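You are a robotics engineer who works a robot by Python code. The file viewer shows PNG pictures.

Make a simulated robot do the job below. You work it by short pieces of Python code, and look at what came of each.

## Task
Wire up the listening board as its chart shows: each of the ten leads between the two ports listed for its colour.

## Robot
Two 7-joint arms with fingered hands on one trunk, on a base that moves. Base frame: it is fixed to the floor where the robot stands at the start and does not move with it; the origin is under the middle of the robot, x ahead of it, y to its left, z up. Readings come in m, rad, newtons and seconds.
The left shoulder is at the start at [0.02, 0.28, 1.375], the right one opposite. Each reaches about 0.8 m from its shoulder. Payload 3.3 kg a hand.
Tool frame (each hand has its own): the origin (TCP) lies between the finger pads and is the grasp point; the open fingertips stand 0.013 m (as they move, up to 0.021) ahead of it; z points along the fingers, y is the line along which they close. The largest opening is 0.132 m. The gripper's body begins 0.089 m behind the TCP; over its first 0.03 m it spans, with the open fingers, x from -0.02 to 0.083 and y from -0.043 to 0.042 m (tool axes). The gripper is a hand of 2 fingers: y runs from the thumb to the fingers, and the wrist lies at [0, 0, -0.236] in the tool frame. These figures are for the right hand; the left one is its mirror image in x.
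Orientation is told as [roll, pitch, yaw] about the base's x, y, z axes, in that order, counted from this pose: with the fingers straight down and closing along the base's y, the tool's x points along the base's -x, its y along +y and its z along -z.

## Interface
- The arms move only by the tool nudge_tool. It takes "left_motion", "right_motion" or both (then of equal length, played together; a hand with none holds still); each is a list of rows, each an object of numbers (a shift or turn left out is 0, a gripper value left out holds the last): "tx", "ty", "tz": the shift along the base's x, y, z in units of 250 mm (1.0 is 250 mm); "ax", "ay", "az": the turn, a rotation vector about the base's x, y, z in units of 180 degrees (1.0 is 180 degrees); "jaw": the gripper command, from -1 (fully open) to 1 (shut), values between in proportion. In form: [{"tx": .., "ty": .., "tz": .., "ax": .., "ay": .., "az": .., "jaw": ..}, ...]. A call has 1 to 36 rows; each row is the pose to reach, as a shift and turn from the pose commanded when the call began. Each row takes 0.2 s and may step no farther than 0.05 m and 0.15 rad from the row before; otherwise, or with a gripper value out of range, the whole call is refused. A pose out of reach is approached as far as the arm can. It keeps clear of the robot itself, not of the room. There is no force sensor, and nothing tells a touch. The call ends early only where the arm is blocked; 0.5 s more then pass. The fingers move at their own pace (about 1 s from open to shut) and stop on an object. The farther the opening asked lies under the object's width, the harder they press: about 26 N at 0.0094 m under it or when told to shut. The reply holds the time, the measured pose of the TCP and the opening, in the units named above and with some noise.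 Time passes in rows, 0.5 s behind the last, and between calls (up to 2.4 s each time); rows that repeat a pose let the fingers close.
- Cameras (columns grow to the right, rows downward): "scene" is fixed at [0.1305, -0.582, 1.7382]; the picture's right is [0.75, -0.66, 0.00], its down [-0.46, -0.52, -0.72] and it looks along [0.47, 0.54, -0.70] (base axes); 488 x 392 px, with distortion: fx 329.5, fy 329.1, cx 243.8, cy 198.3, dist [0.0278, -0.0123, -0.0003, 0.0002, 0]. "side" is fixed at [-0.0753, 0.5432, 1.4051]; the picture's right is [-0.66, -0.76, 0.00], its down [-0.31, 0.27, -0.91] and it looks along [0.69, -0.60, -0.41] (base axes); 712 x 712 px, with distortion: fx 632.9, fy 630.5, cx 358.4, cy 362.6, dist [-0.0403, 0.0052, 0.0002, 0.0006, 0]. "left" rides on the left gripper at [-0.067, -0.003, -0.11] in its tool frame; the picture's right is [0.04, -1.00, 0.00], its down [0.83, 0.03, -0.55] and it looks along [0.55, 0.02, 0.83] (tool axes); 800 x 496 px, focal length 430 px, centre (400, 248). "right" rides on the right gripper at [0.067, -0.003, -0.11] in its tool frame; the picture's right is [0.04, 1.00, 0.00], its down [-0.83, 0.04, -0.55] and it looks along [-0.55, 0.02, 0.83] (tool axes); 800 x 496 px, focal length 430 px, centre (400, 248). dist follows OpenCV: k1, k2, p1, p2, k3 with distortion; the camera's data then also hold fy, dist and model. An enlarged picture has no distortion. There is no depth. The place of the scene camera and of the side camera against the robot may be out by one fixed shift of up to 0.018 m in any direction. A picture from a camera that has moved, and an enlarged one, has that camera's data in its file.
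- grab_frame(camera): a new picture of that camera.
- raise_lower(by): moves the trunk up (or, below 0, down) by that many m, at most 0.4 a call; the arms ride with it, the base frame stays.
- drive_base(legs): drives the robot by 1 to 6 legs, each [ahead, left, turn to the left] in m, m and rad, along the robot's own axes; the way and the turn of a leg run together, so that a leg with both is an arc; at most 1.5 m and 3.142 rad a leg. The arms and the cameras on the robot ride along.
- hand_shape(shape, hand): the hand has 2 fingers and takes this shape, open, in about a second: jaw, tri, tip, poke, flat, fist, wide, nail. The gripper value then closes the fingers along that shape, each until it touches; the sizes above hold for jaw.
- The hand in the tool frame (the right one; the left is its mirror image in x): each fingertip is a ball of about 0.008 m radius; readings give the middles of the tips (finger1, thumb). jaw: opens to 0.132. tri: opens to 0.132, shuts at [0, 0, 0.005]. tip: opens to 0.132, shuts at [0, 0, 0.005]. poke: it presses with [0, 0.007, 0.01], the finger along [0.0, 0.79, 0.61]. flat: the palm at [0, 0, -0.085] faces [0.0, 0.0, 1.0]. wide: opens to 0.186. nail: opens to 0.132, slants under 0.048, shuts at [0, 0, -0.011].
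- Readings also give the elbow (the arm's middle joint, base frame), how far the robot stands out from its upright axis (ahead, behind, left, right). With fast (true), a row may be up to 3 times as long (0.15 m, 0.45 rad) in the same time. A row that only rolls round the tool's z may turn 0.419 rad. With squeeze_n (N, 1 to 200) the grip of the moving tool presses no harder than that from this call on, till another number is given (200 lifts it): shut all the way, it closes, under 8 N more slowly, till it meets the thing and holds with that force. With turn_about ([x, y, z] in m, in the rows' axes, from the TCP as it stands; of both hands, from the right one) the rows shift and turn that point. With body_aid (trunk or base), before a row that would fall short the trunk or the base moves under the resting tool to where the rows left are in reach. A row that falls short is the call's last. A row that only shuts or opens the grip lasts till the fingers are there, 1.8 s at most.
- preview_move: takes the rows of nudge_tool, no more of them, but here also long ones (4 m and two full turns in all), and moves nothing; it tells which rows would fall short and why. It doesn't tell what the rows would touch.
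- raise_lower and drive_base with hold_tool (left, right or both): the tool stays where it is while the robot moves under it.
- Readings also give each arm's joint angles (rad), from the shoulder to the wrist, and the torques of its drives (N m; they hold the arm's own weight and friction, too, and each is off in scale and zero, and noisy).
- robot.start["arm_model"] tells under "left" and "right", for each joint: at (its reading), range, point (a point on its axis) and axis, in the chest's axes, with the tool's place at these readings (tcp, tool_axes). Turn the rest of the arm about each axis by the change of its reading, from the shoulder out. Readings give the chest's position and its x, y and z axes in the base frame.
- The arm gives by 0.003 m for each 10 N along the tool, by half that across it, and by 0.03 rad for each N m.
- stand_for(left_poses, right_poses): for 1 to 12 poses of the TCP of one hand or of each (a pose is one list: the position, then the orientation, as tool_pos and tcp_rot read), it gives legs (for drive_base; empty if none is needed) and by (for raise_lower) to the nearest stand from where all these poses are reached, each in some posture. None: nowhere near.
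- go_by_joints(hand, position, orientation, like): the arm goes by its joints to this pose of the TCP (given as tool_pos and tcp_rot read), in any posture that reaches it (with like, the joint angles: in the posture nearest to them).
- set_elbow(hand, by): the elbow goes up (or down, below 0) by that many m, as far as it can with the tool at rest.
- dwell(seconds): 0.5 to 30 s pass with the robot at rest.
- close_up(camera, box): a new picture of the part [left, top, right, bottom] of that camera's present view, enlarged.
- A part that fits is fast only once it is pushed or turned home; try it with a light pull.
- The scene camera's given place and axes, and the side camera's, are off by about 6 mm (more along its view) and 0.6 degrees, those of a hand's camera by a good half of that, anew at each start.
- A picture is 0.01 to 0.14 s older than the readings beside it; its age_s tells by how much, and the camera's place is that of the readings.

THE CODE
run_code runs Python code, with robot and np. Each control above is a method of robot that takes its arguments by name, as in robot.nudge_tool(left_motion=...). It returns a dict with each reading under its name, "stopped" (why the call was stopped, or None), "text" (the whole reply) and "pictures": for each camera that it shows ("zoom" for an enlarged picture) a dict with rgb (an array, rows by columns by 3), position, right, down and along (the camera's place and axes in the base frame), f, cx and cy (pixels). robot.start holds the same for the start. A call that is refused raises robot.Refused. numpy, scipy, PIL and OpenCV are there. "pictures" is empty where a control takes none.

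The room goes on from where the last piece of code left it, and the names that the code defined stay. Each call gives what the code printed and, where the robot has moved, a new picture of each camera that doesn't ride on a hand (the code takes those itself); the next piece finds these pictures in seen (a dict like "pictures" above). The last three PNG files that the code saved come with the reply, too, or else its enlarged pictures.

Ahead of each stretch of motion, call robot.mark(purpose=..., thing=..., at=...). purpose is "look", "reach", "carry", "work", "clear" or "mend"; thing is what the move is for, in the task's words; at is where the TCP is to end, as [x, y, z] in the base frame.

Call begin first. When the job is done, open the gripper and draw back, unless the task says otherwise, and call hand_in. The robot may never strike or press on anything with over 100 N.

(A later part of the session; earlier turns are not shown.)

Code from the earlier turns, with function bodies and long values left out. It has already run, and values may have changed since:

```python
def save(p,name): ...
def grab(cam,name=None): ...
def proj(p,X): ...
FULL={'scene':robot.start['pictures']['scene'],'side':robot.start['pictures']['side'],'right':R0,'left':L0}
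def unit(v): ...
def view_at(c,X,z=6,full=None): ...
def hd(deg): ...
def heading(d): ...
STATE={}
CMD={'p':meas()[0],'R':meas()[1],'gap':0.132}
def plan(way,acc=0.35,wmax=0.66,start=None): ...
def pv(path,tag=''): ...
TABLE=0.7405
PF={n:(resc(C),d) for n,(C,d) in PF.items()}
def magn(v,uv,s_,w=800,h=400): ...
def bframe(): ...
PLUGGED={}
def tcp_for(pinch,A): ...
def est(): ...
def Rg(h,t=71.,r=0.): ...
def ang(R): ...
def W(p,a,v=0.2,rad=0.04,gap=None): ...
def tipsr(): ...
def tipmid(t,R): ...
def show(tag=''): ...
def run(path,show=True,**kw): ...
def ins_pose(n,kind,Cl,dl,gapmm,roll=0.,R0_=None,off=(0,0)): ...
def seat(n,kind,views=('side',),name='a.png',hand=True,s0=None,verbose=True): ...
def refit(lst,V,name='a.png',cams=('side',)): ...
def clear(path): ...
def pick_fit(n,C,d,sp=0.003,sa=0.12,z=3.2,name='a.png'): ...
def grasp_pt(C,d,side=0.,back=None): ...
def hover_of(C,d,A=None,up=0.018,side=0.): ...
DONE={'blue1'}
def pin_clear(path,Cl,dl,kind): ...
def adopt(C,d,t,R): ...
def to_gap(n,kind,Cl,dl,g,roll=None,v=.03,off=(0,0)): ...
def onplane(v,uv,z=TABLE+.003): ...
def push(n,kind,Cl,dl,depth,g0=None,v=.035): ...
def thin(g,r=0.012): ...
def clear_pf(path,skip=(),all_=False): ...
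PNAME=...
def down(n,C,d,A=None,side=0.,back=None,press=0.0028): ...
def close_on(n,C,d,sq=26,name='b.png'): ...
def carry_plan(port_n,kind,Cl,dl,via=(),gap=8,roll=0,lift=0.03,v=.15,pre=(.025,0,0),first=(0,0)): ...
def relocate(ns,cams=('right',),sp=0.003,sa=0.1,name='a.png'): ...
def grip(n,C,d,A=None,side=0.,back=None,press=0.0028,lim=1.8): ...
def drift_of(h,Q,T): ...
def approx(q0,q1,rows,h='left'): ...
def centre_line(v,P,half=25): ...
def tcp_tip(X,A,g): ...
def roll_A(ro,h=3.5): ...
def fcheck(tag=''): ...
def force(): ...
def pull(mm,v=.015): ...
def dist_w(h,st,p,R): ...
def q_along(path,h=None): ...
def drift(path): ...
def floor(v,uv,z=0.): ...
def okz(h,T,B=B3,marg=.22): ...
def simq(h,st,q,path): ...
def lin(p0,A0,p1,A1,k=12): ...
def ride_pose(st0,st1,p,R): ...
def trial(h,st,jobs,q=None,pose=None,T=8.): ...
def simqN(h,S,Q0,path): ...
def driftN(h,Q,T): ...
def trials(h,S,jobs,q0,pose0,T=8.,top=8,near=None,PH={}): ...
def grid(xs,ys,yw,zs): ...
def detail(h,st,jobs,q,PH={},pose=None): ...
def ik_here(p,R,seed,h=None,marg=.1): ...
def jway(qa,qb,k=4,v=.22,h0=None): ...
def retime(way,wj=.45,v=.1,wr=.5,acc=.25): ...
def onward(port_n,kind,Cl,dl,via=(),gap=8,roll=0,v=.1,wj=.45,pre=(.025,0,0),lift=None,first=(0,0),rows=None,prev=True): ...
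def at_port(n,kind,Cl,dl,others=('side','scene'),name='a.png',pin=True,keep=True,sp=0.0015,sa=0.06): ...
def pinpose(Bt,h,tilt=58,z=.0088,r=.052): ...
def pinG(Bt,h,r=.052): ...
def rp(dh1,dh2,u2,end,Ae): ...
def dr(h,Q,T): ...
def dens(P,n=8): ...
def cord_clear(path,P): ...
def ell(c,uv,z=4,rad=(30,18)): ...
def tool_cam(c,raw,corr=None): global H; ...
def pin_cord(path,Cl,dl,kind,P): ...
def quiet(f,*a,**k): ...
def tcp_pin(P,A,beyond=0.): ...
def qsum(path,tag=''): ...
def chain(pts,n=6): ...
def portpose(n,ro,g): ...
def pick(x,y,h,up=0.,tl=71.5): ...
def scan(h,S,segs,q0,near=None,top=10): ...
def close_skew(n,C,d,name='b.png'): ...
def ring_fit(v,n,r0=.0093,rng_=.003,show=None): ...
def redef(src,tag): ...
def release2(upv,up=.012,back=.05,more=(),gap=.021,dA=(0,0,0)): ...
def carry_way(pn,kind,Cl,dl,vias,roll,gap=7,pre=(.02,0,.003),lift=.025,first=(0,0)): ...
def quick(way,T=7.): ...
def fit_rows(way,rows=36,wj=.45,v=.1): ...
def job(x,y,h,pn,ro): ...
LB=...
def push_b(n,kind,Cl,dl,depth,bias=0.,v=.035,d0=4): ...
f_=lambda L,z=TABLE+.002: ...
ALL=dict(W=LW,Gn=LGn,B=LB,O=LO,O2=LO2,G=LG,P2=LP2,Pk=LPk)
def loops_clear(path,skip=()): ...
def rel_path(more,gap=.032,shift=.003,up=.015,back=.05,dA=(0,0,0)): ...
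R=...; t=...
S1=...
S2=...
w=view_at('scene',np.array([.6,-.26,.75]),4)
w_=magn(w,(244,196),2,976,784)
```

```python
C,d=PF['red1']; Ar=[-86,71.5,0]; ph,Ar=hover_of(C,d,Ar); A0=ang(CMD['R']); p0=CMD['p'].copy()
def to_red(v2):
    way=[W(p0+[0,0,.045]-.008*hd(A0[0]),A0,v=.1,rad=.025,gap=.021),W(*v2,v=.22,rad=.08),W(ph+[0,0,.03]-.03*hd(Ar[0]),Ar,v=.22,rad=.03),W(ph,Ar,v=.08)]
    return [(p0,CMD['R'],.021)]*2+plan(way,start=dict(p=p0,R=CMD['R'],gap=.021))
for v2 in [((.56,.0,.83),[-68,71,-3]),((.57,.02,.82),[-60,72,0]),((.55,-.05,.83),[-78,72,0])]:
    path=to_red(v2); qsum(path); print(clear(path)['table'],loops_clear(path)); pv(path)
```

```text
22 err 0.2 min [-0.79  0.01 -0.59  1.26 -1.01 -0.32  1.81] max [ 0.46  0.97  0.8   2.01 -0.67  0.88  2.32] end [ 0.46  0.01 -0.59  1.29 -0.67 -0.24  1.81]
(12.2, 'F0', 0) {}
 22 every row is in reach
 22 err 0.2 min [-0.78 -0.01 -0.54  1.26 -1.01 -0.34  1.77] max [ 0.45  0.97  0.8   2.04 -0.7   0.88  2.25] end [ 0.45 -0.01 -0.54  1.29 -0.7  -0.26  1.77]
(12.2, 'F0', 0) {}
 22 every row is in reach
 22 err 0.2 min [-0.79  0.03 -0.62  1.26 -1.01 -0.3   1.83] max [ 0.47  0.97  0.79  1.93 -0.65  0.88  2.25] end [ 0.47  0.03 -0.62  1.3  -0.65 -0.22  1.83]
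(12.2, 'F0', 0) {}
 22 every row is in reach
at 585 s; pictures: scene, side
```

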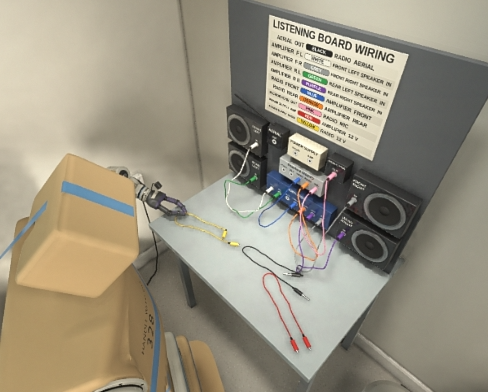

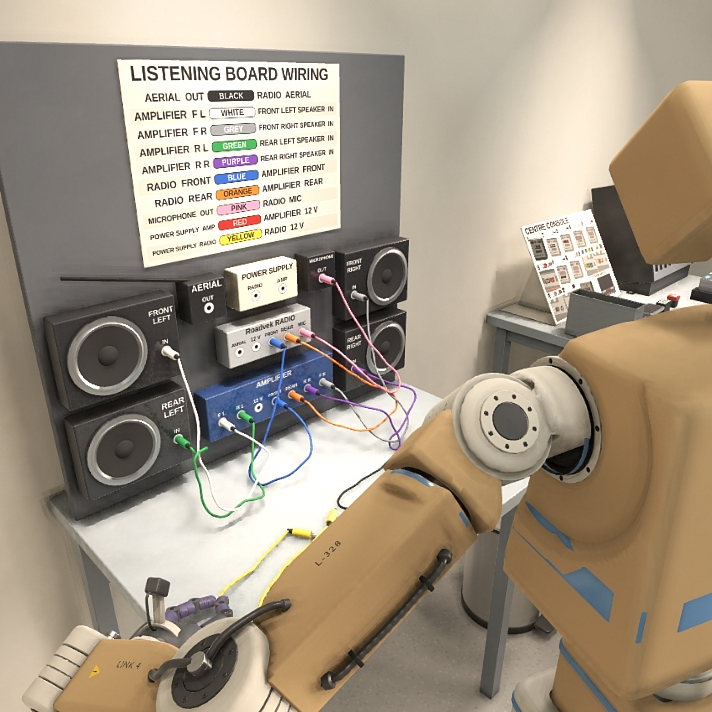

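```python
path=to_red(((.56,.0,.83),[-68,71,-3]))
robot.mark(purpose='clear',thing='yellow lead, cord',at=[float(x) for x in p0]); run(path[:2],squeeze_n=26,show=False)
robot.mark(purpose='reach',thing='red lead, plug',at=[float(x) for x in tcp_for(grasp_pt(C,d),Ar)]); run(path[2:])
for c_ in ('side','scene'): FULL[c_]=grab(c_)
C,d,info=pick_fit('red1',C,d,sp=.002,sa=.08,z=3.0); t,R=show(); save(FULL['left'],'b.png')
```

```text
t 590.8 rows 20 at [ 0.491 -0.374  0.768] [-86.   71.3  -0.1] err [ 1.3 -2.9  0.7] gap 0.0221 q [ 0.46  0.01 -0.58  1.31 -0.68 -0.25  1.81]
red1 C [ 0.488 -0.386  0.746] head -112.0 pitch 0.1 inl [63]/[66] med [0.013]
 pic [ 0.491 -0.374  0.767] [-86.1  71.3  -0.1] err [ 1.1 -3.  -0.6] tips [[19.2, 4.4], [-19.1, 4.6]]
at 591 s; pictures: scene, side, a.png, b.png
```

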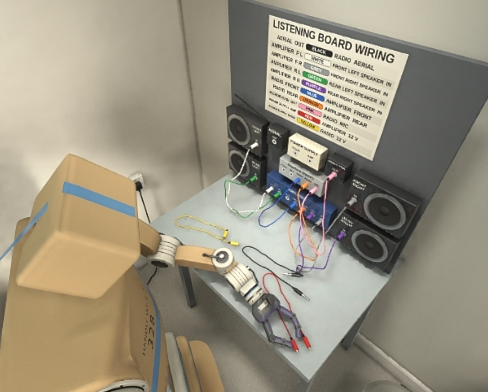

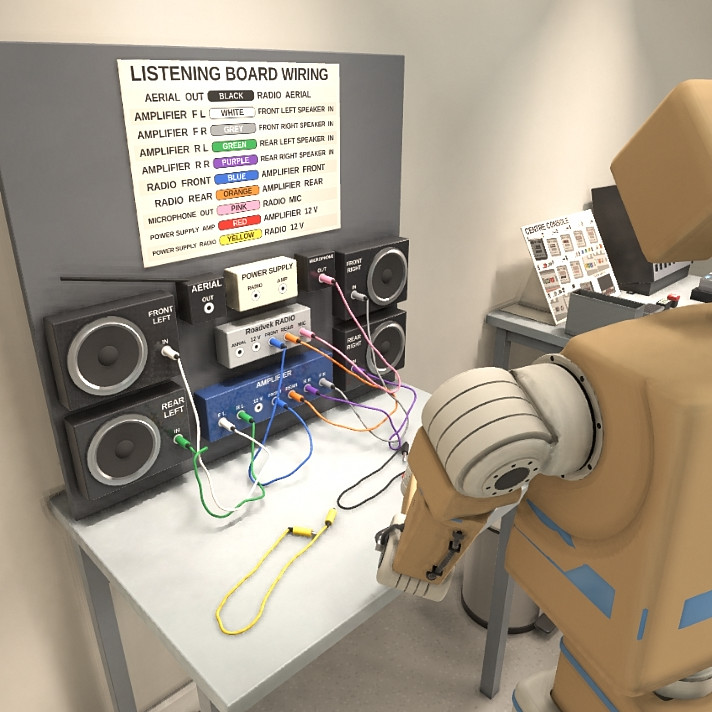

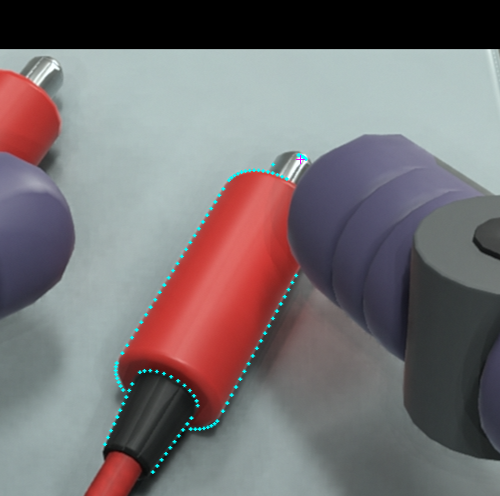

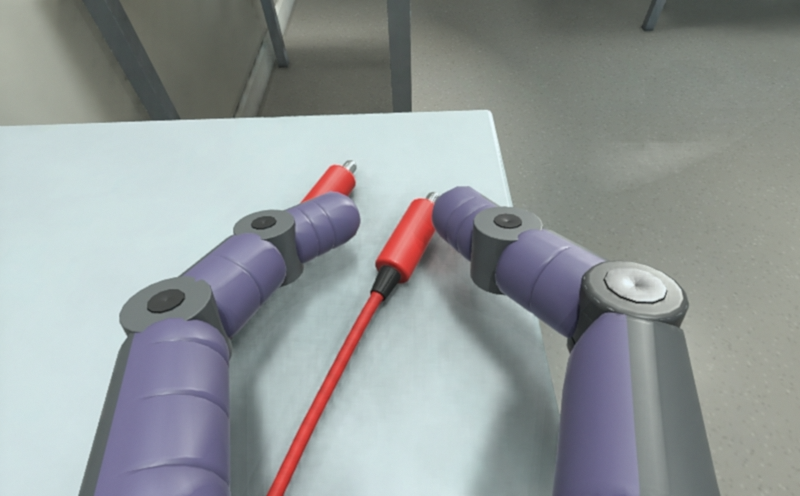

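```python
C1,d1,up=down('red1',C,d,A=[-88,72,0],back=.004)
```

```text
t 591.9 rows 4 at [ 0.49  -0.377  0.749] [-87.9  72.4   0.2] err [ 0.1 -0.3  1.8] gap 0.022 q [ 0.48  0.   -0.6   1.19 -0.68 -0.14  1.74]
down C [ 0.489 -0.387  0.747] head -111.6 pitch -0.9 inl [86]/[87] med [0.016]
tip along -13.3 radial 17.4 up 2.4; tip along 2.0 radial 18.0 up 1.3; 
pad above axis 1.9 pad above table by pose 8.9 8.3
at 592 s; pictures: scene, side, b.png
```

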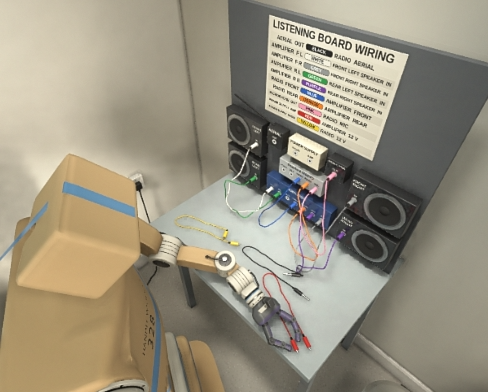

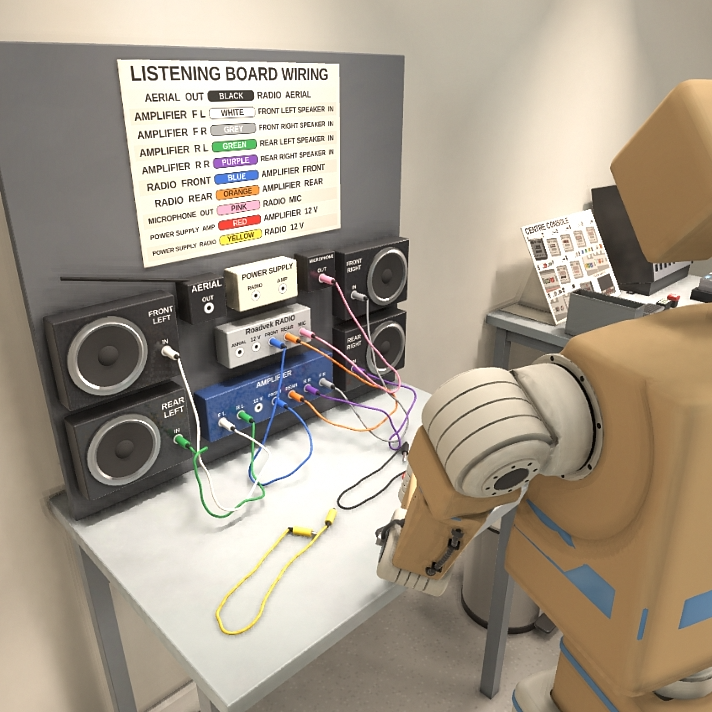

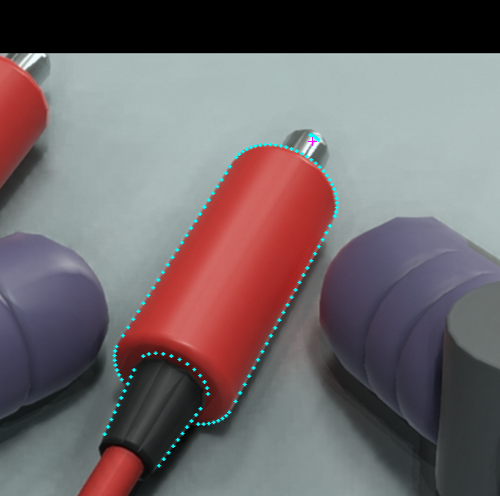

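```python
CMD_p=CMD['p']-[0,0,.001]; run([(CMD_p,CMD['R'],CMD['gap'])]); Cl,dl=close_skew('red1',C1,d1); print(Cl*1000,dl,STATE['left_finger_gap'])
```

```text
t 592.3 rows 1 at [ 0.49  -0.378  0.749] [-88.   72.6   0.1] err [ 0.1 -0.5  2.7] gap 0.0222 q [ 0.48  0.   -0.6   1.18 -0.68 -0.13  1.74]
t 593.2 rows 2 at [ 0.49  -0.376  0.749] [-88.   72.7  -0. ] err [0.1 1.  3. ] gap 0.0071 q [ 0.48  0.   -0.6   1.18 -0.68 -0.13  1.74]
held C [ 0.485 -0.387  0.745] head -93.9 pitch 0.9 inl [66]/[70] med [0.024]
tip along -5.3 radial 15.2 up 2.4; tip along -2.1 radial 12.6 up 1.8; 
[ 0.767 -3.382  9.841] [-0.311 -0.1    0.945] 0.0071
at 594 s; pictures: scene, side, b.png
```

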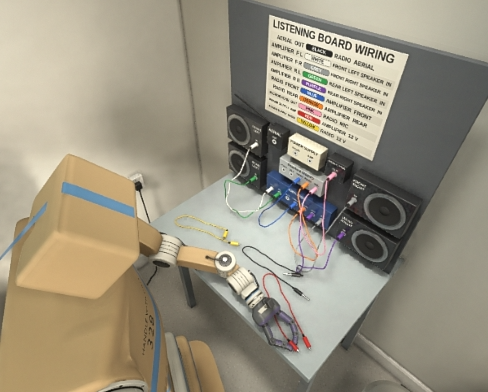

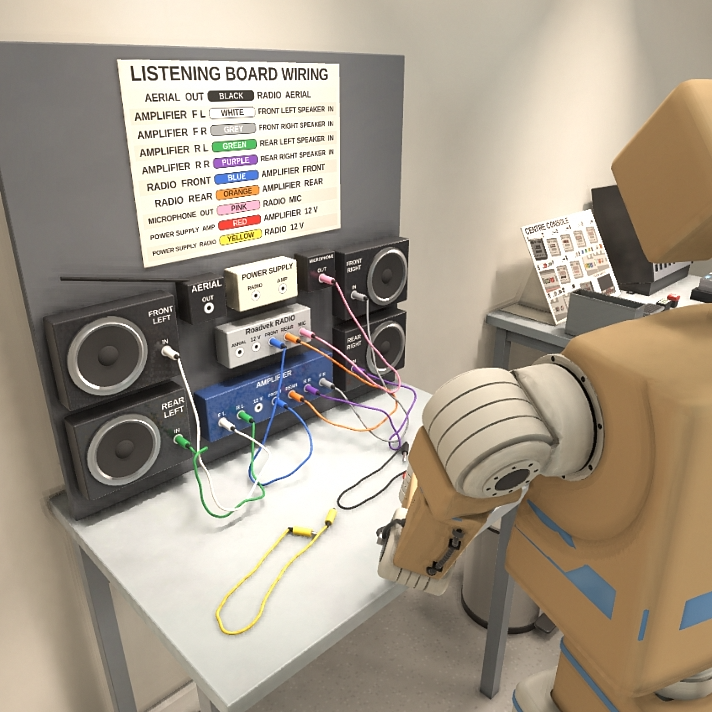

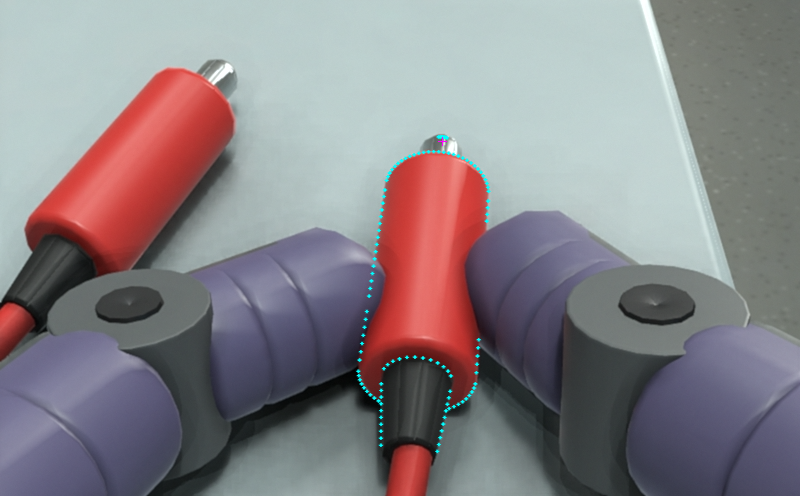

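```python
dl0=unit(np.array([-.325,0,.945])); Cl0=np.array([Cl[0],-.002,Cl[2]]); res=[]
import itertools
for roll in (-50,-58):
  for v1 in [((.55,-.26,.85),[-62,72,-10]),((.55,-.26,.85),[-50,72,-20]),((.55,-.26,.85),[-62,80,-25]),((.56,-.24,.85),[-68,64,-10])]:
    for v2 in [((.68,-.06,.88),[-15,72,roll*.8]),((.68,-.06,.88),[-5,78,roll*.8]),((.68,-.06,.88),[-25,72,roll]),((.68,-.06,.88),[-12,64,roll*.9])]:
        way=carry_way('A_12','dc',Cl0,dl0,[v1,v2],roll,gap=8,pre=(.028,-.006,.0),lift=.03)
        D,mg,e,T,path=quick(way); res.append((roll,v1,v2,D,mg,e,T)); print(roll,v1[1],v2[1],np.round(D,3),round(mg,2),round(e*1000,1),round(T,1))
```

```text
-50 [-62, 72, -10] [-15, 72, -40.0] [-0.028  0.144] 0.34 0.4 6.1
-50 [-62, 72, -10] [-5, 78, -40.0] [-0.03   0.173] 0.2 0.4 6.1
-50 [-62, 72, -10] [-25, 72, -50] [-0.038  0.15 ] 0.12 0.4 6.4
-50 [-62, 72, -10] [-12, 64, -45.0] [-0.013  0.138] 0.22 0.4 6.3
-50 [-50, 72, -20] [-15, 72, -40.0] [-0.01   0.149] 0.34 0.5 6.4
-50 [-50, 72, -20] [-5, 78, -40.0] [-0.002  0.161] 0.21 0.5 6.3
-50 [-50, 72, -20] [-25, 72, -50] [-0.032  0.17 ] 0.12 0.4 6.7
-50 [-50, 72, -20] [-12, 64, -45.0] [-0.003  0.154] 0.27 0.4 6.6
-50 [-62, 80, -25] [-15, 72, -40.0] [-0.027  0.155] 0.31 0.5 6.0
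-50 [-62, 80, -25] [-5, 78, -40.0] [-0.018  0.181] 0.14 0.5 6.0
-50 [-62, 80, -25] [-25, 72, -50] [-0.04   0.153] 0.13 0.4 6.3
-50 [-62, 80, -25] [-12, 64, -45.0] [-0.013  0.148] 0.25 0.4 6.2
-50 [-68, 64, -10] [-15, 72, -40.0] [-0.068  0.172] 0.32 0.5 6.0
-50 [-68, 64, -10] [-5, 78, -40.0] [-0.053  0.187] 0.19 0.3 6.6
-50 [-68, 64, -10] [-25, 72, -50] [-0.064  0.166] 0.09 0.4 6.3
-50 [-68, 64, -10] [-12, 64, -45.0] [-0.044  0.149] 0.11 0.4 6.3
-58 [-62, 72, -10] [-15, 72, -46.400000000000006] [-0.023  0.141] 0.34 0.4 6.1
-58 [-62, 72, -10] [-5, 78, -46.400000000000006] [-0.019  0.167] 0.2 0.4 6.1
-58 [-62, 72, -10] [-25, 72, -58] [-0.044  0.155] 0.03 0.4 6.4
-58 [-62, 72, -10] [-12, 64, -52.2] [-0.012  0.136] 0.1 0.4 6.3
-58 [-50, 72, -20] [-15, 72, -46.400000000000006] [-0.009  0.148] 0.34 0.5 6.4
-58 [-50, 72, -20] [-5, 78, -46.400000000000006] [0.006 0.158] 0.21 0.5 6.4
-58 [-50, 72, -20] [-25, 72, -58] [-0.034  0.172] 0.03 0.4 6.6
-58 [-50, 72, -20] [-12, 64, -52.2] [-0.006  0.154] 0.14 0.5 6.5
-58 [-62, 80, -25] [-15, 72, -46.400000000000006] [-0.023  0.15 ] 0.31 0.4 6.0
-58 [-62, 80, -25] [-5, 78, -46.400000000000006] [-0.009  0.175] 0.15 0.4 6.0
-58 [-62, 80, -25] [-25, 72, -58] [-0.041  0.152] 0.03 0.4 6.2
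-58 [-62, 80, -25] [-12, 64, -52.2] [-0.014  0.145] 0.13 0.4 6.2
-58 [-68, 64, -10] [-15, 72, -46.400000000000006] [-0.056  0.168] 0.27 0.4 6.0
-58 [-68, 64, -10] [-5, 78, -46.400000000000006] [-0.038  0.182] 0.18 0.4 6.6
-58 [-68, 64, -10] [-25, 72, -58] [-0.069  0.172] 0.03 0.4 6.3
-58 [-68, 64, -10] [-12, 64, -52.2] [-0.036  0.147] 0.03 0.4 6.2
at 594 s; pictures: none, as the robot has not moved
```

```python
roll=-55
way=carry_way('A_12','dc',Cl0,dl0,[((.56,-.24,.85),[-68,64,-10]),((.685,-.055,.878),[-15,72,-44])],roll,gap=8,pre=(.028,-.007,-.001),lift=.03)
path=fit_rows(way); pe,Re=ins_pose('A_12','dc',Cl0,dl0,-9,R0_=path[-1][1]); full=path+[(pe,Re,.013),(pe,Re,.021)]
print(len(path),drift(path),clear(full[2:]),'pin',pin_clear(path,Cl0,dl0,'dc')); print(loops_clear(full,skip=('B',)),cord_clear(full,LB[:7]),cord_clear(full,LB[8:])); print('pin-cord',pin_cord(path,Cl0,dl0,'dc',LB[:7]))
Xb=dens(LB[:7])
for i in range(len(path)-9,len(path)):
    p_,R_,g=path[i]; Lc=(Xb-p_)@R_; j=np.abs(Lc[:,1]-.022).argmin(); k_=np.abs(Lc[:,1]+.022).argmin(); print(i,p_.round(3),(Lc[j]*1000).round(0),(Lc[k_]*1000).round(0))
pe,Re=ins_pose('A_12','dc',Cl0,dl0,-16,R0_=path[-1][1]); ok=pv(path+[(pe,Re,0.0)]) if len(path)<36 else pv(path[1::2]+[path[-1],(pe,Re,0.0)])
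```

```text
33 (-0.07, 0.184, array([ 0.32, -0.05,  0.18,  1.56, -0.01, -0.43,  2.47])) {'board': (11.0, 'T0', 31), 'table': (28.4, 'F0', 0), 'plugs': (12.5, 'F0', 'A_RL', 31)} pin (5.3, 32)
{'W': (3.2, 'F2', 32), 'Gn': (1.8, 'F1', 34)} (-11.0, 'F1', 32, [0.785, 0.016, 0.817]) (22.6, 'T0', 29, [0.787, -0.054, 0.838])
pin-cord (4.4, 32)
24 [ 0.705 -0.048  0.869] [-64.  22.  64.] [-86. -23.  68.]
25 [ 0.72  -0.04   0.864] [-49.  23.  54.] [-66. -22.  58.]
26 [ 0.735 -0.034  0.858] [-38.  22.  43.] [-51. -21.  46.]
27 [ 0.749 -0.028  0.853] [-29.  24.  31.] [-40. -21.  34.]
28 [ 0.762 -0.022  0.847] [-23.  22.  20.] [-30. -20.  23.]
29 [ 0.776 -0.017  0.844] [-16.  21.   7.] [-21. -22.  10.]
30 [ 0.787 -0.013  0.843] [-10.  25.  -3.] [-15. -24.  -0.]
31 [ 0.797 -0.01   0.843] [ -4.  24. -11.] [ -9. -20.  -9.]
32 [ 0.802 -0.008  0.843] [ -1.  23. -16.] [ -6. -21. -14.]
 34 every row is in reach
at 594 s; pictures: scene, side
```

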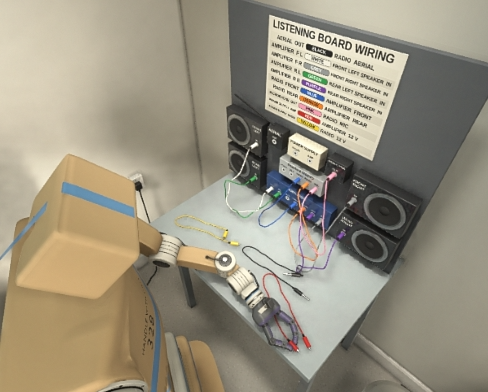

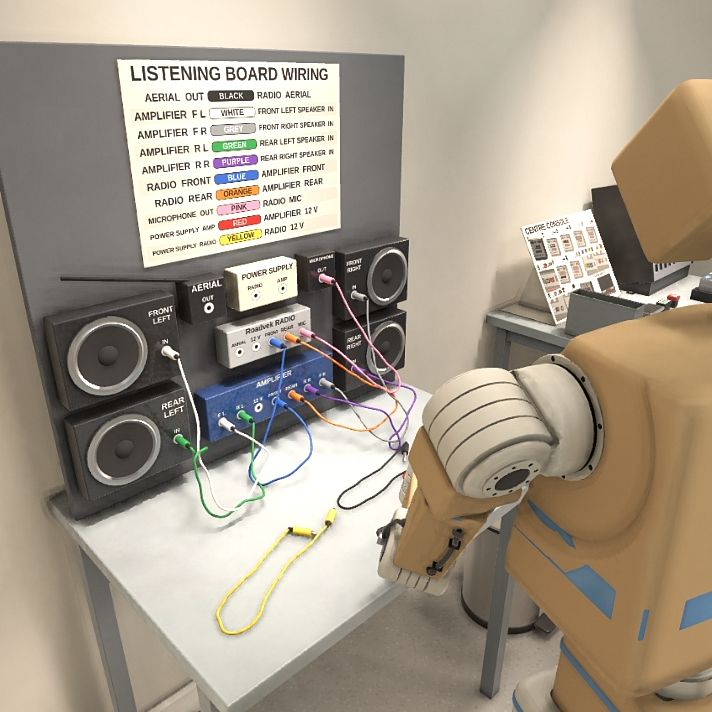

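```python
way=carry_way('A_12','dc',Cl0,dl0,[((.56,-.24,.85),[-68,64,-10]),((.685,-.055,.878),[-15,72,-44])],roll,gap=8,pre=(.02,-.009,-.003),lift=.03)
path=fit_rows(way); print(len(path),drift(path),clear(path[2:]),'pin',pin_clear(path,Cl0,dl0,'dc'),cord_clear(path,LB[8:]))
robot.mark(purpose='carry',thing='red lead to port '+PNAME['A_12'],at=[float(x) for x in ins_pose('A_12','dc',Cl0,dl0,-9,R0_=path[-1][1])[0]]); run(path)
for c_ in ('side','scene'): FULL[c_]=grab(c_)
tt=np.array(tipsr()); print(tt*1000); Cl0[1]=tt[:,1].mean()
C,d,t2,R2,e1=at_port('A_12','dc',Cl0,dl0,sa=.1,sp=.002); save(FULL['left'],'b.png')
```

```text
33 (-0.07, 0.183, array([ 0.32, -0.05,  0.18,  1.56, -0.01, -0.43,  2.47])) {'board': (28.0, 'T0', 30), 'table': (28.4, 'F0', 0), 'plugs': (15.9, 'F0', 'A_RL', 30)} pin (5.3, 32) (19.2, 'T0', 29, [0.787, -0.054, 0.838])
t 601.1 rows 33 at [ 0.801 -0.005  0.843] [  3.   71.7 -54.6] err [-1.8  2.9  0.1] gap 0.0089 q [ 0.3  -0.04  0.17  1.61 -0.01 -0.45  2.47]
[[ -0.3  11.    5.1]
 [  0.1 -13.2   5.5]]
ports ['A_12'] cam shift [-0.1 -0.1 -0.2  0.   0.  -0. ] rms 0.0
hand only: gap 8.2 left -0.19 up 1.87 yaw -3.3 pitch 7.6 [55] [61]
joint:     gap 10.1 left 0.83 up 2.43 yaw -4.7 pitch 6.4 [46, 12, 33] [47, 19, 56] [0.022, 0.088, 0.092] | others [(89, [10.1, 2.4, 6.4]), (87, [10.1, 2.5, 6.4])]
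tip along -4.6 radial 12.2 up -9.0; tip along -1.2 radial 11.8 up 10.0;
at 601 s; pictures: scene, side, a.png, b.png
```

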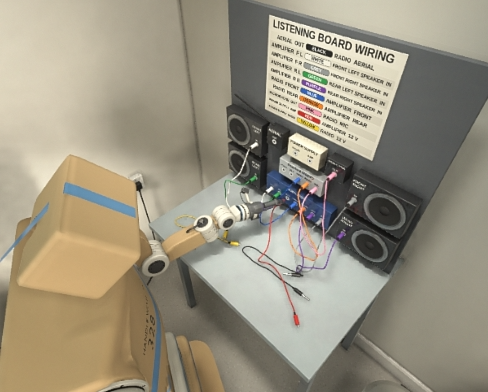

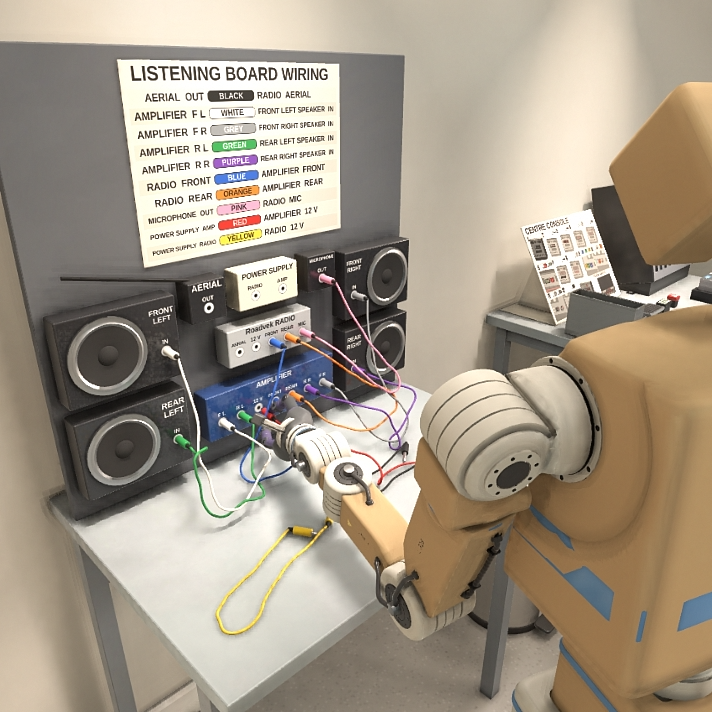

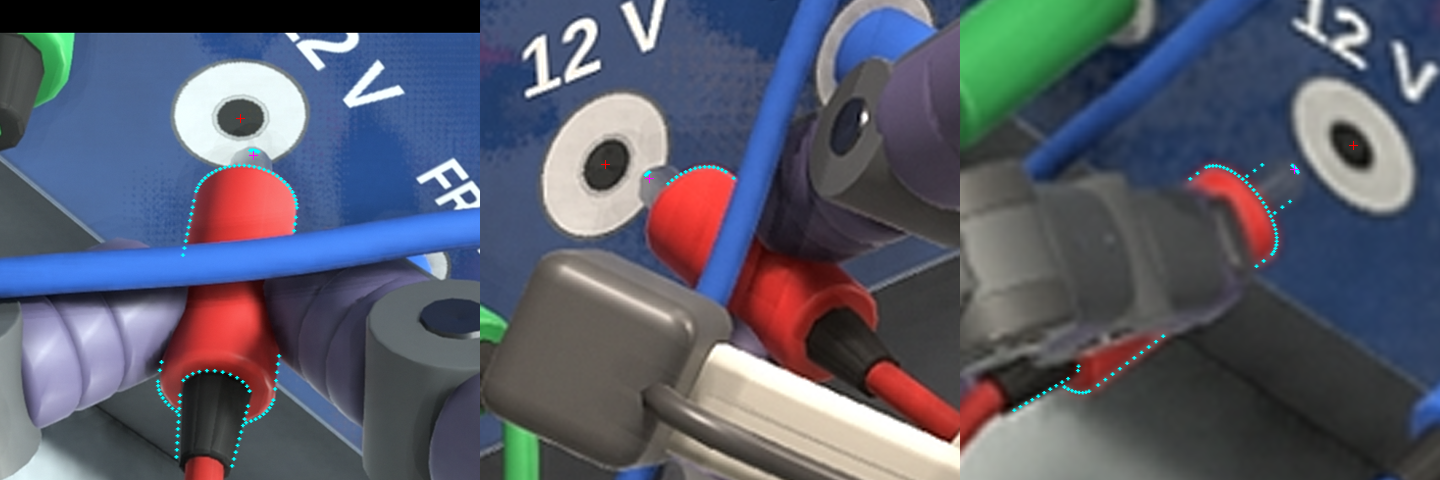

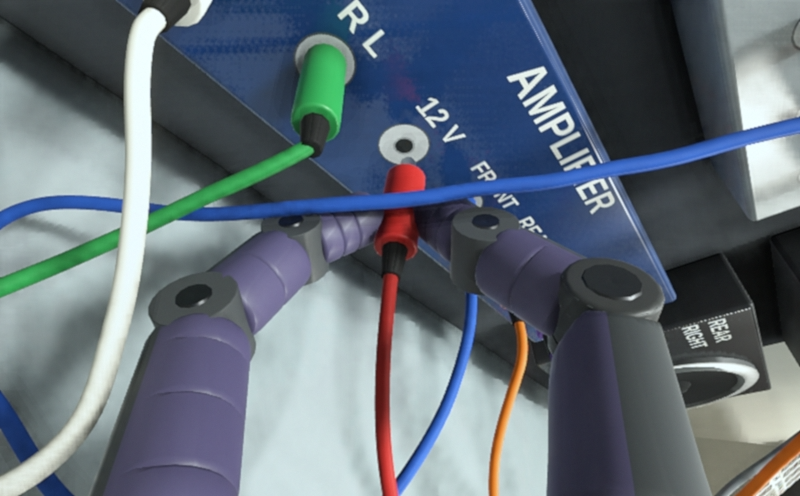

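```python
Cl,dl=adopt(C,d,t2,R2); pe,Re=ins_pose('A_12','dc',Cl,dl,-9,R0_=CMD['R']); print(ang(Re),clear([(pe,Re,.013),(pe,Re,.021)]),loops_clear([(pe,Re,.013)]))
to_gap('A_12','dc',Cl,dl,2.5)
for c_ in ('side','scene'): FULL[c_]=grab(c_)
C,d,t2,R2,e1=at_port('A_12','dc',Cl,dl,name='b.png',sp=0.001,sa=0.04); print(np.array(tipsr())*1000, ((C-t2)@R2-Cl)*1000, d@R2-dl); save(FULL['left'],'a.png')
```

```text
[ 16.501  60.816 -53.912] {'board': (7.6, 'T0', 1), 'table': (66.8, 'F1', 1), 'plugs': (13.2, 'F0', 'A_RL', 0)} {'W': (12.7, 'F2', 0), 'Gn': (7.4, 'F1', 0), 'B': (-8.6, 'F1', 0)}
{'board': (19.6, 'T0', 7), 'table': (62.9, 'F1', 0), 'plugs': (15.3, 'F0', 'A_RL', 0)}
t 603.0 rows 8 at [ 0.81  -0.009  0.844] [ 16.5  60.8 -54.1] err [0.6 1.  0.3] gap 0.0089 q [ 0.37 -0.1   0.14  1.6   0.18 -0.61  2.37]
ports ['A_12'] cam shift [-0.9 -0.6 -1.1  0.   0.2 -0.1] rms 0.0
hand only: gap 2.1 left 0.32 up -0.97 yaw 2.2 pitch 1.0 [57] [60]
joint:     gap 2.6 left 0.63 up -0.67 yaw 1.8 pitch 0.8 [58, 34] [59, 64] [0.019, 0.108] | others [(88, [2.6, -0.7, 0.7]), (88, [2.6, -0.7, 0.7])]
tip along -5.3 radial 12.2 up -8.6; tip along -3.6 radial 12.4 up 11.1; 
[[ -0.3  11.    5.1]
 [  0.3 -13.3   3.9]] [0.4   0.039 1.034] [-0.029  0.007 -0.009]
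at 603 s; pictures: scene, side, b.png, a.png
```

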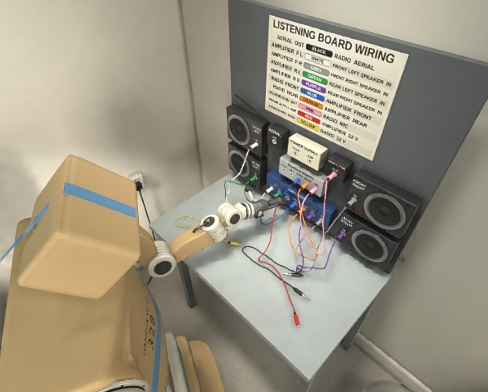

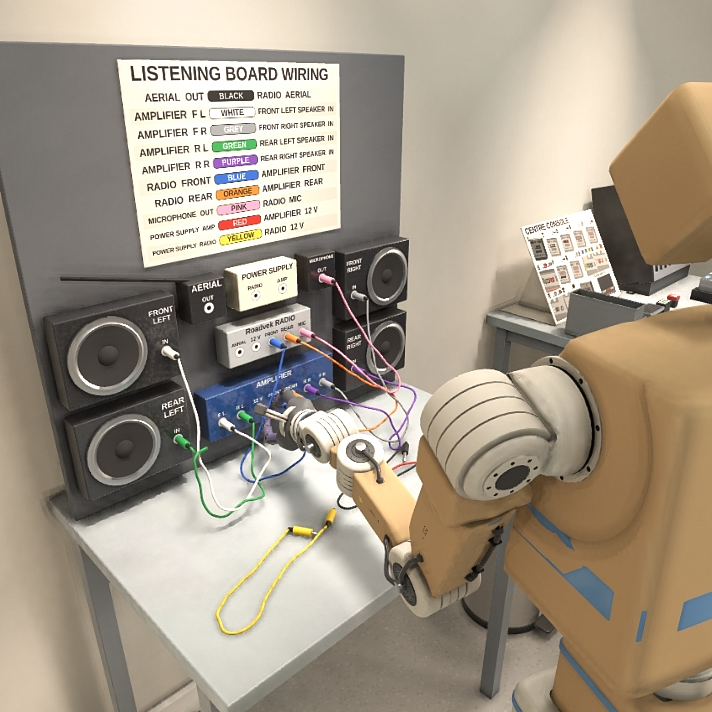

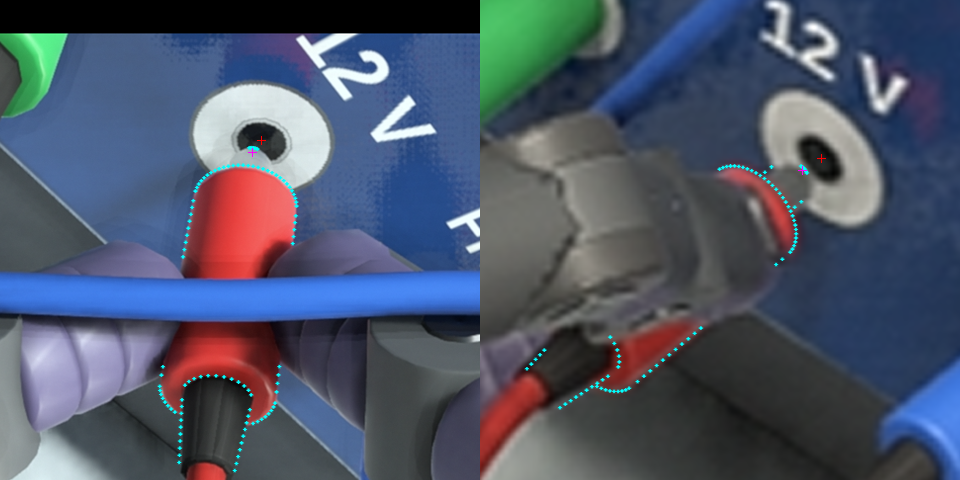

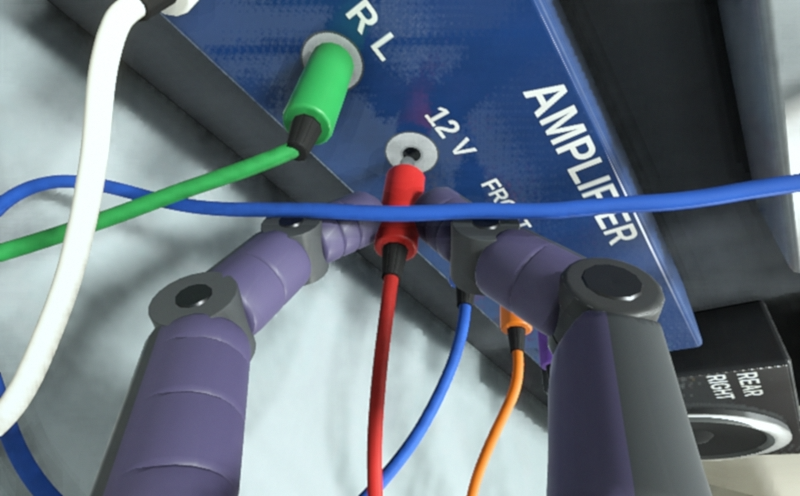

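```python
Cl,dl=adopt(C,d,t2,R2)
robot.mark(purpose='work',thing='push red plug into its port',at=[float(x) for x in ins_pose('A_12','dc',Cl,dl,-9,R0_=R2)[0]])
push('A_12','dc',Cl,dl,9+6.5,v=.03); seat('A_12','dc',views=('side','scene')); show(); save(FULL['left'],'b.png')
```

```text
{'board': (2.5, 'T0', 4), 'table': (68.8, 'F1', 0), 'plugs': (10.6, 'F1', 'A_RL', 4)}
t 604.4 rows 5 at [ 0.822 -0.007  0.844] [ 16.   59.1 -53.8] err [-4.4  0.8 -0.3] gap 0.0099 q [ 0.42 -0.06  0.16  1.54  0.09 -0.63  2.44]
A_12 stands out by mm [None, -0.6]
 pic [ 0.822 -0.007  0.845] [ 16.   59.1 -53.9] err [-4.6  0.7  0.9] tips [[10.4, 3.8], [-12.1, 4.5]]
at 605 s; pictures: scene, side, a.png, b.png
```

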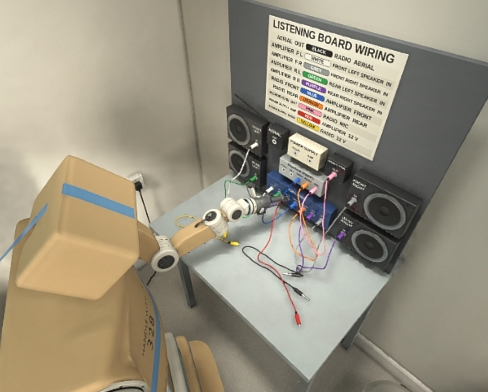

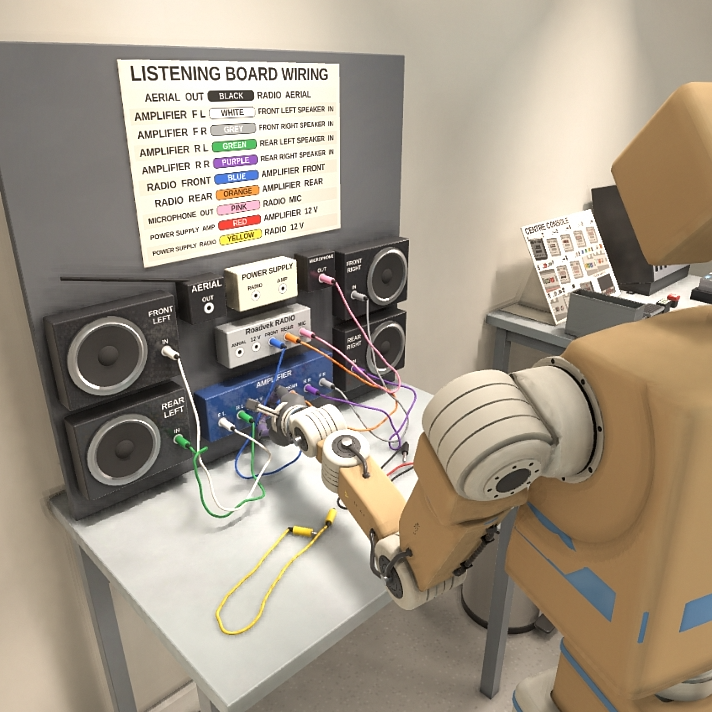

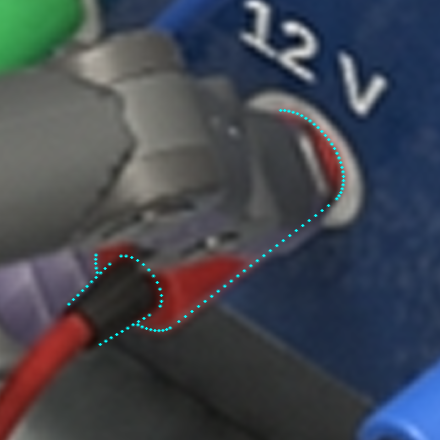

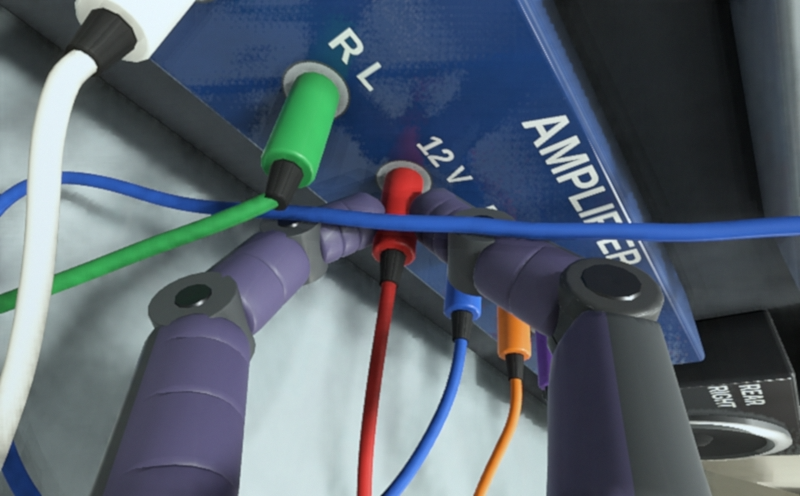

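```python
PLUGGED['A_12']='red'; DONE.add('red1')
for c_ in ('side','scene','right'): FULL[c_]=grab(c_)
w=view_at('scene',np.array([.64,-.21,.77]),3); w_=magn(w,(244,196),2.2,1074,862); save(w_,'b.png'); save(FULL['right'],'a.png')
```

```text
at 607 s; pictures: b.png, a.png
```

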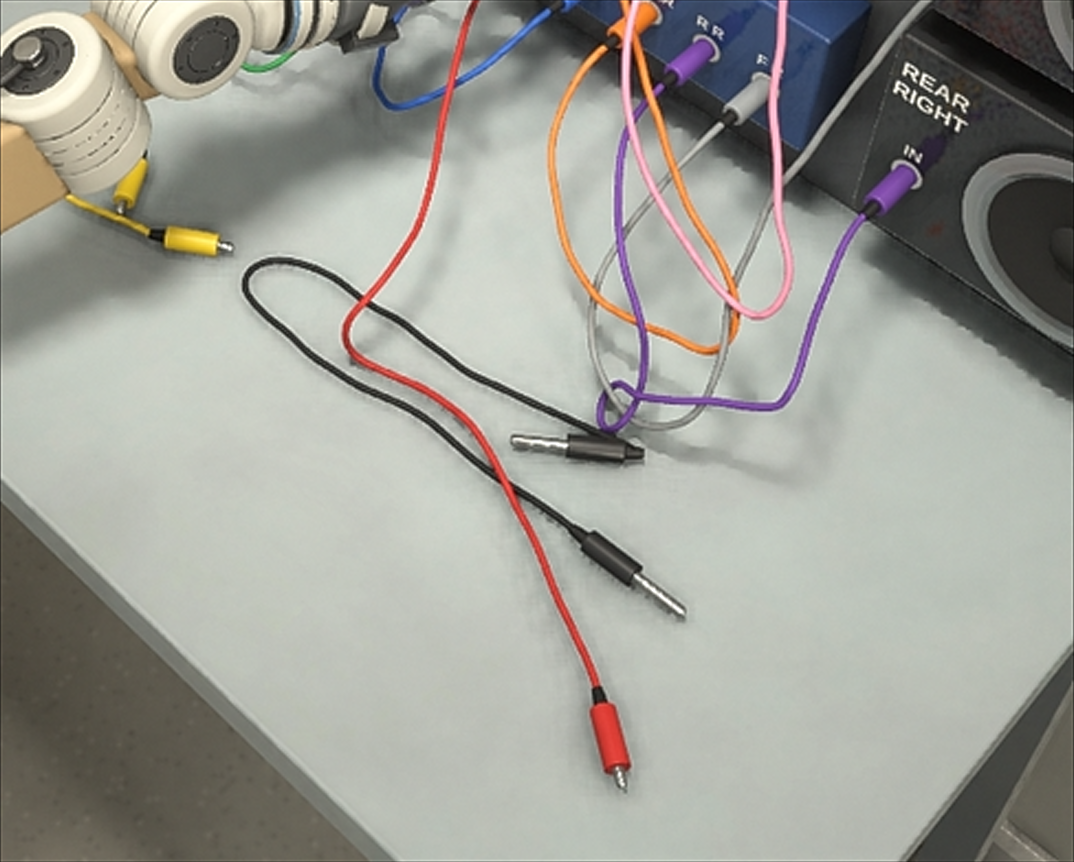

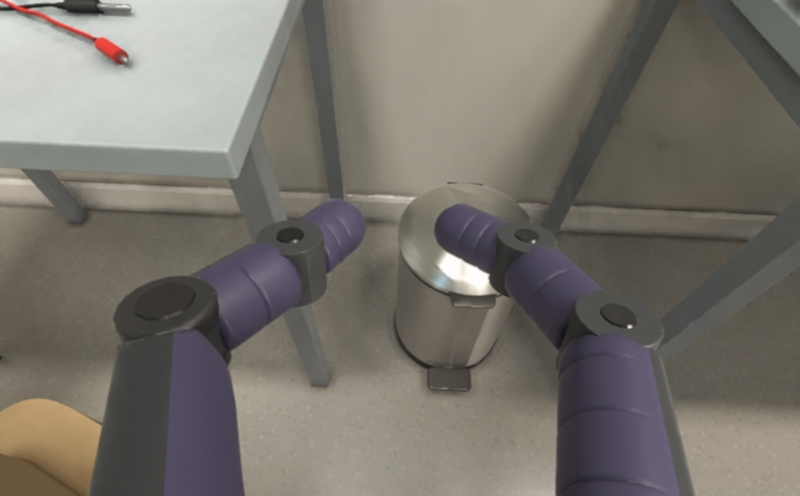

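```python
refit([('red2',(609,737),(623,790)),('black1',(611,557),(686,615)),('black2',(597,448),(511,440))],w_,cams=('scene',),name='c.png')
LR=np.array([(0.803,-0.012,0.843),(0.77,-0.022,0.835),(0.73,-0.04,0.815),(0.68,-0.06,0.785),(0.63,-0.07,0.76),(0.605,-0.085,0.748),(0.62,-0.14,0.746),(0.61,-0.2,0.745),(0.58,-0.28,0.743)])
print(proj(w_,LR).round(0))
C,d=PF['red2']; Ar=[heading(d)+26,71.5,0]; ph,Ar=hover_of(C,d,Ar); print(Ar)
def rel_path(more,gap=.021,shift=0.,upv=(0,0,.015),back=.05,dA=(0,0,0)):
    b,M=bframe(); t,R=est(); A=ang(CMD['R']); lag=(CMD['p']-t)@M[0]; p0=CMD['p']-max(0,lag-0.0007)*M[0]; sh=shift*CMD['R'][:,1]; upv=np.array(upv)
    path=[(p0,CMD['R'],0.0),(p0+sh*.5,CMD['R'],gap),(p0+sh,CMD['R'],gap)]; p0=p0+sh
    path+=plan([W(p0-.018*M[0]+.15*upv,A,v=.05,rad=.008),W(p0-back*M[0]+upv,A+dA,v=.08,rad=.02)]+list(more),start=dict(p=p0,R=CMD['R'],gap=gap)); print('lag',round(lag*1000,1),clear(path[1:])); return path
for v1,v2 in [(((.68,-.03,.885),[-5,70,-35]),((.585,-.17,.85),[-60,72,-8])),(((.68,-.03,.885),[-12,72,-35]),((.585,-.15,.85),[-70,72,-10]))]:
    more=[W(*v1,v=.18,rad=.04),W(*v2,v=.2,rad=.06),W(ph-.025*hd(Ar[0])+[0,0,.03],Ar,v=.2,rad=.03),W(ph,Ar,v=.08)]
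    path=rel_path(more,upv=(0,0,.008),back=.06); qsum(path); print(loops_clear(path[7:]),cord_clear(path[7:],LR),clear_pf(path+[(tcp_for(grasp_pt(C,d),Ar),Rg(*Ar),.021)],['red2'])); pv(path)
```

```text
red2 C [ 0.555 -0.34   0.746] head -123.8 pitch 0.1 inl [49]/[64] med [0.032] off face 0.308
black1 C [ 0.625 -0.277  0.746] head -87.2 pitch 0.0 inl [31]/[94] med [0.213] off face 0.234
black2 C [ 0.667 -0.229  0.746] head 131.8 pitch -0.1 inl [54]/[95] med [0.11] off face 0.189
[[494. -25.]
 [464.  22.]
 [435.  98.]
 [393. 199.]
 [338. 286.]
 [323. 340.]
 [412. 391.]
 [479. 477.]
 [552. 621.]]
[np.float64(-97.83315869294223), 71.5, 0]
lag 4.4 {'board': (5.7, 'T0', 0), 'table': (18.3, 'T0', 25), 'plugs': (3.3, 'T0', 'A_12', 0)}
 27 err 0.3 min [ 0.01 -0.1  -0.73  0.68 -1.01 -0.86  1.74] max [0.9  0.41 0.16 2.18 0.18 0.28 2.5 ] end [ 0.9   0.11 -0.73  0.68 -0.96  0.28  1.74]
{'W': (25.8, 'F1', 0), 'B': (27.9, 'F0', 0)} (16.1, 'F0', 0, [0.765, -0.024, 0.832]) [(6.1, 'F1', 'black1', 27), (38.0, 'palm', 'black2', 27)]
 27 every row is in reach
lag 4.4 {'board': (5.7, 'T0', 0), 'table': (18.3, 'T0', 25), 'plugs': (3.3, 'T0', 'A_12', 0)}
 27 err 0.3 min [ 0.02 -0.1  -0.71  0.67 -1.04 -0.81  1.73] max [0.9  0.49 0.16 2.15 0.16 0.27 2.67] end [ 0.9   0.1  -0.71  0.67 -0.98  0.27  1.73]
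{'W': (24.4, 'F1', 0), 'B': (26.2, 'F0', 0)} (15.1, 'F0', 0, [0.765, -0.024, 0.832]) [(6.1, 'F1', 'black1', 27), (38.0, 'palm', 'black2', 27)]
 27 every row is in reach
at 607 s; pictures: scene, side, c.png
```

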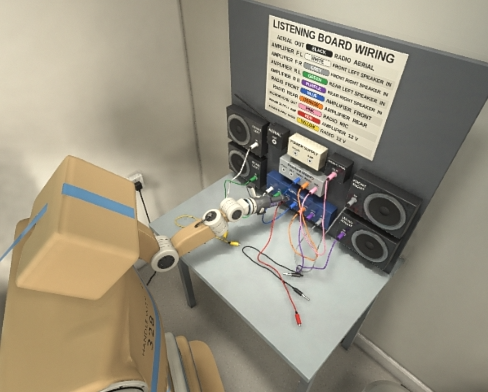

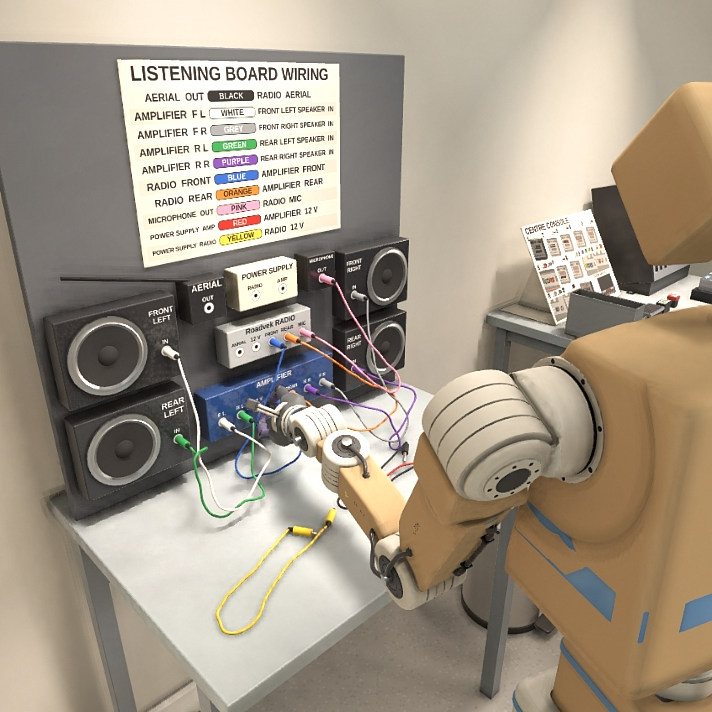

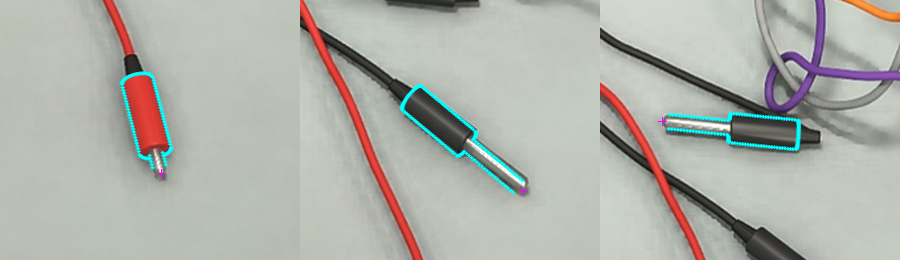

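```python
v1,v2=((.68,-.03,.885),[-5,70,-35]),((.585,-.17,.85),[-60,72,-8])
more=[W(*v1,v=.18,rad=.04),W(*v2,v=.2,rad=.06),W(ph-.025*hd(Ar[0])+[0,0,.03],Ar,v=.2,rad=.03),W(ph,Ar,v=.08)]
path=rel_path(more,upv=(0,0,.008),back=.06)
robot.mark(purpose='reach',thing='red lead, second plug',at=[float(x) for x in tcp_for(grasp_pt(C,d),Ar)]); run(path)
for c_ in ('side','scene'): FULL[c_]=grab(c_)
seat('A_12','dc',views=('side','scene'),hand=False,name='c.png')
C,d,info=pick_fit('red2',C,d,sp=.003,sa=.1,z=3.0); t,R=show(); save(FULL['left'],'b.png')
```

```text
lag 4.4 {'board': (5.7, 'T0', 0), 'table': (18.3, 'T0', 25), 'plugs': (3.3, 'T0', 'A_12', 0)}
t 613.3 rows 27 at [ 0.563 -0.325  0.767] [-97.3  71.2  -0.1] err [ 2.   0.7 -0.5] gap 0.0219 q [ 0.85  0.12 -0.68  0.78 -0.97  0.21  1.76]
A_12 stands out by mm [-0.6, -0.3]
red2 C [ 0.555 -0.341  0.746] head -123.6 pitch -0.0 inl [67]/[69] med [0.013]
 pic [ 0.561 -0.326  0.768] [-97.5  71.3  -0.1] err [-0.1 -0.5  0.3] tips [[19.0, 5.9], [-19.4, 4.5]]
at 613 s; pictures: scene, side, c.png, a.png, b.png
```

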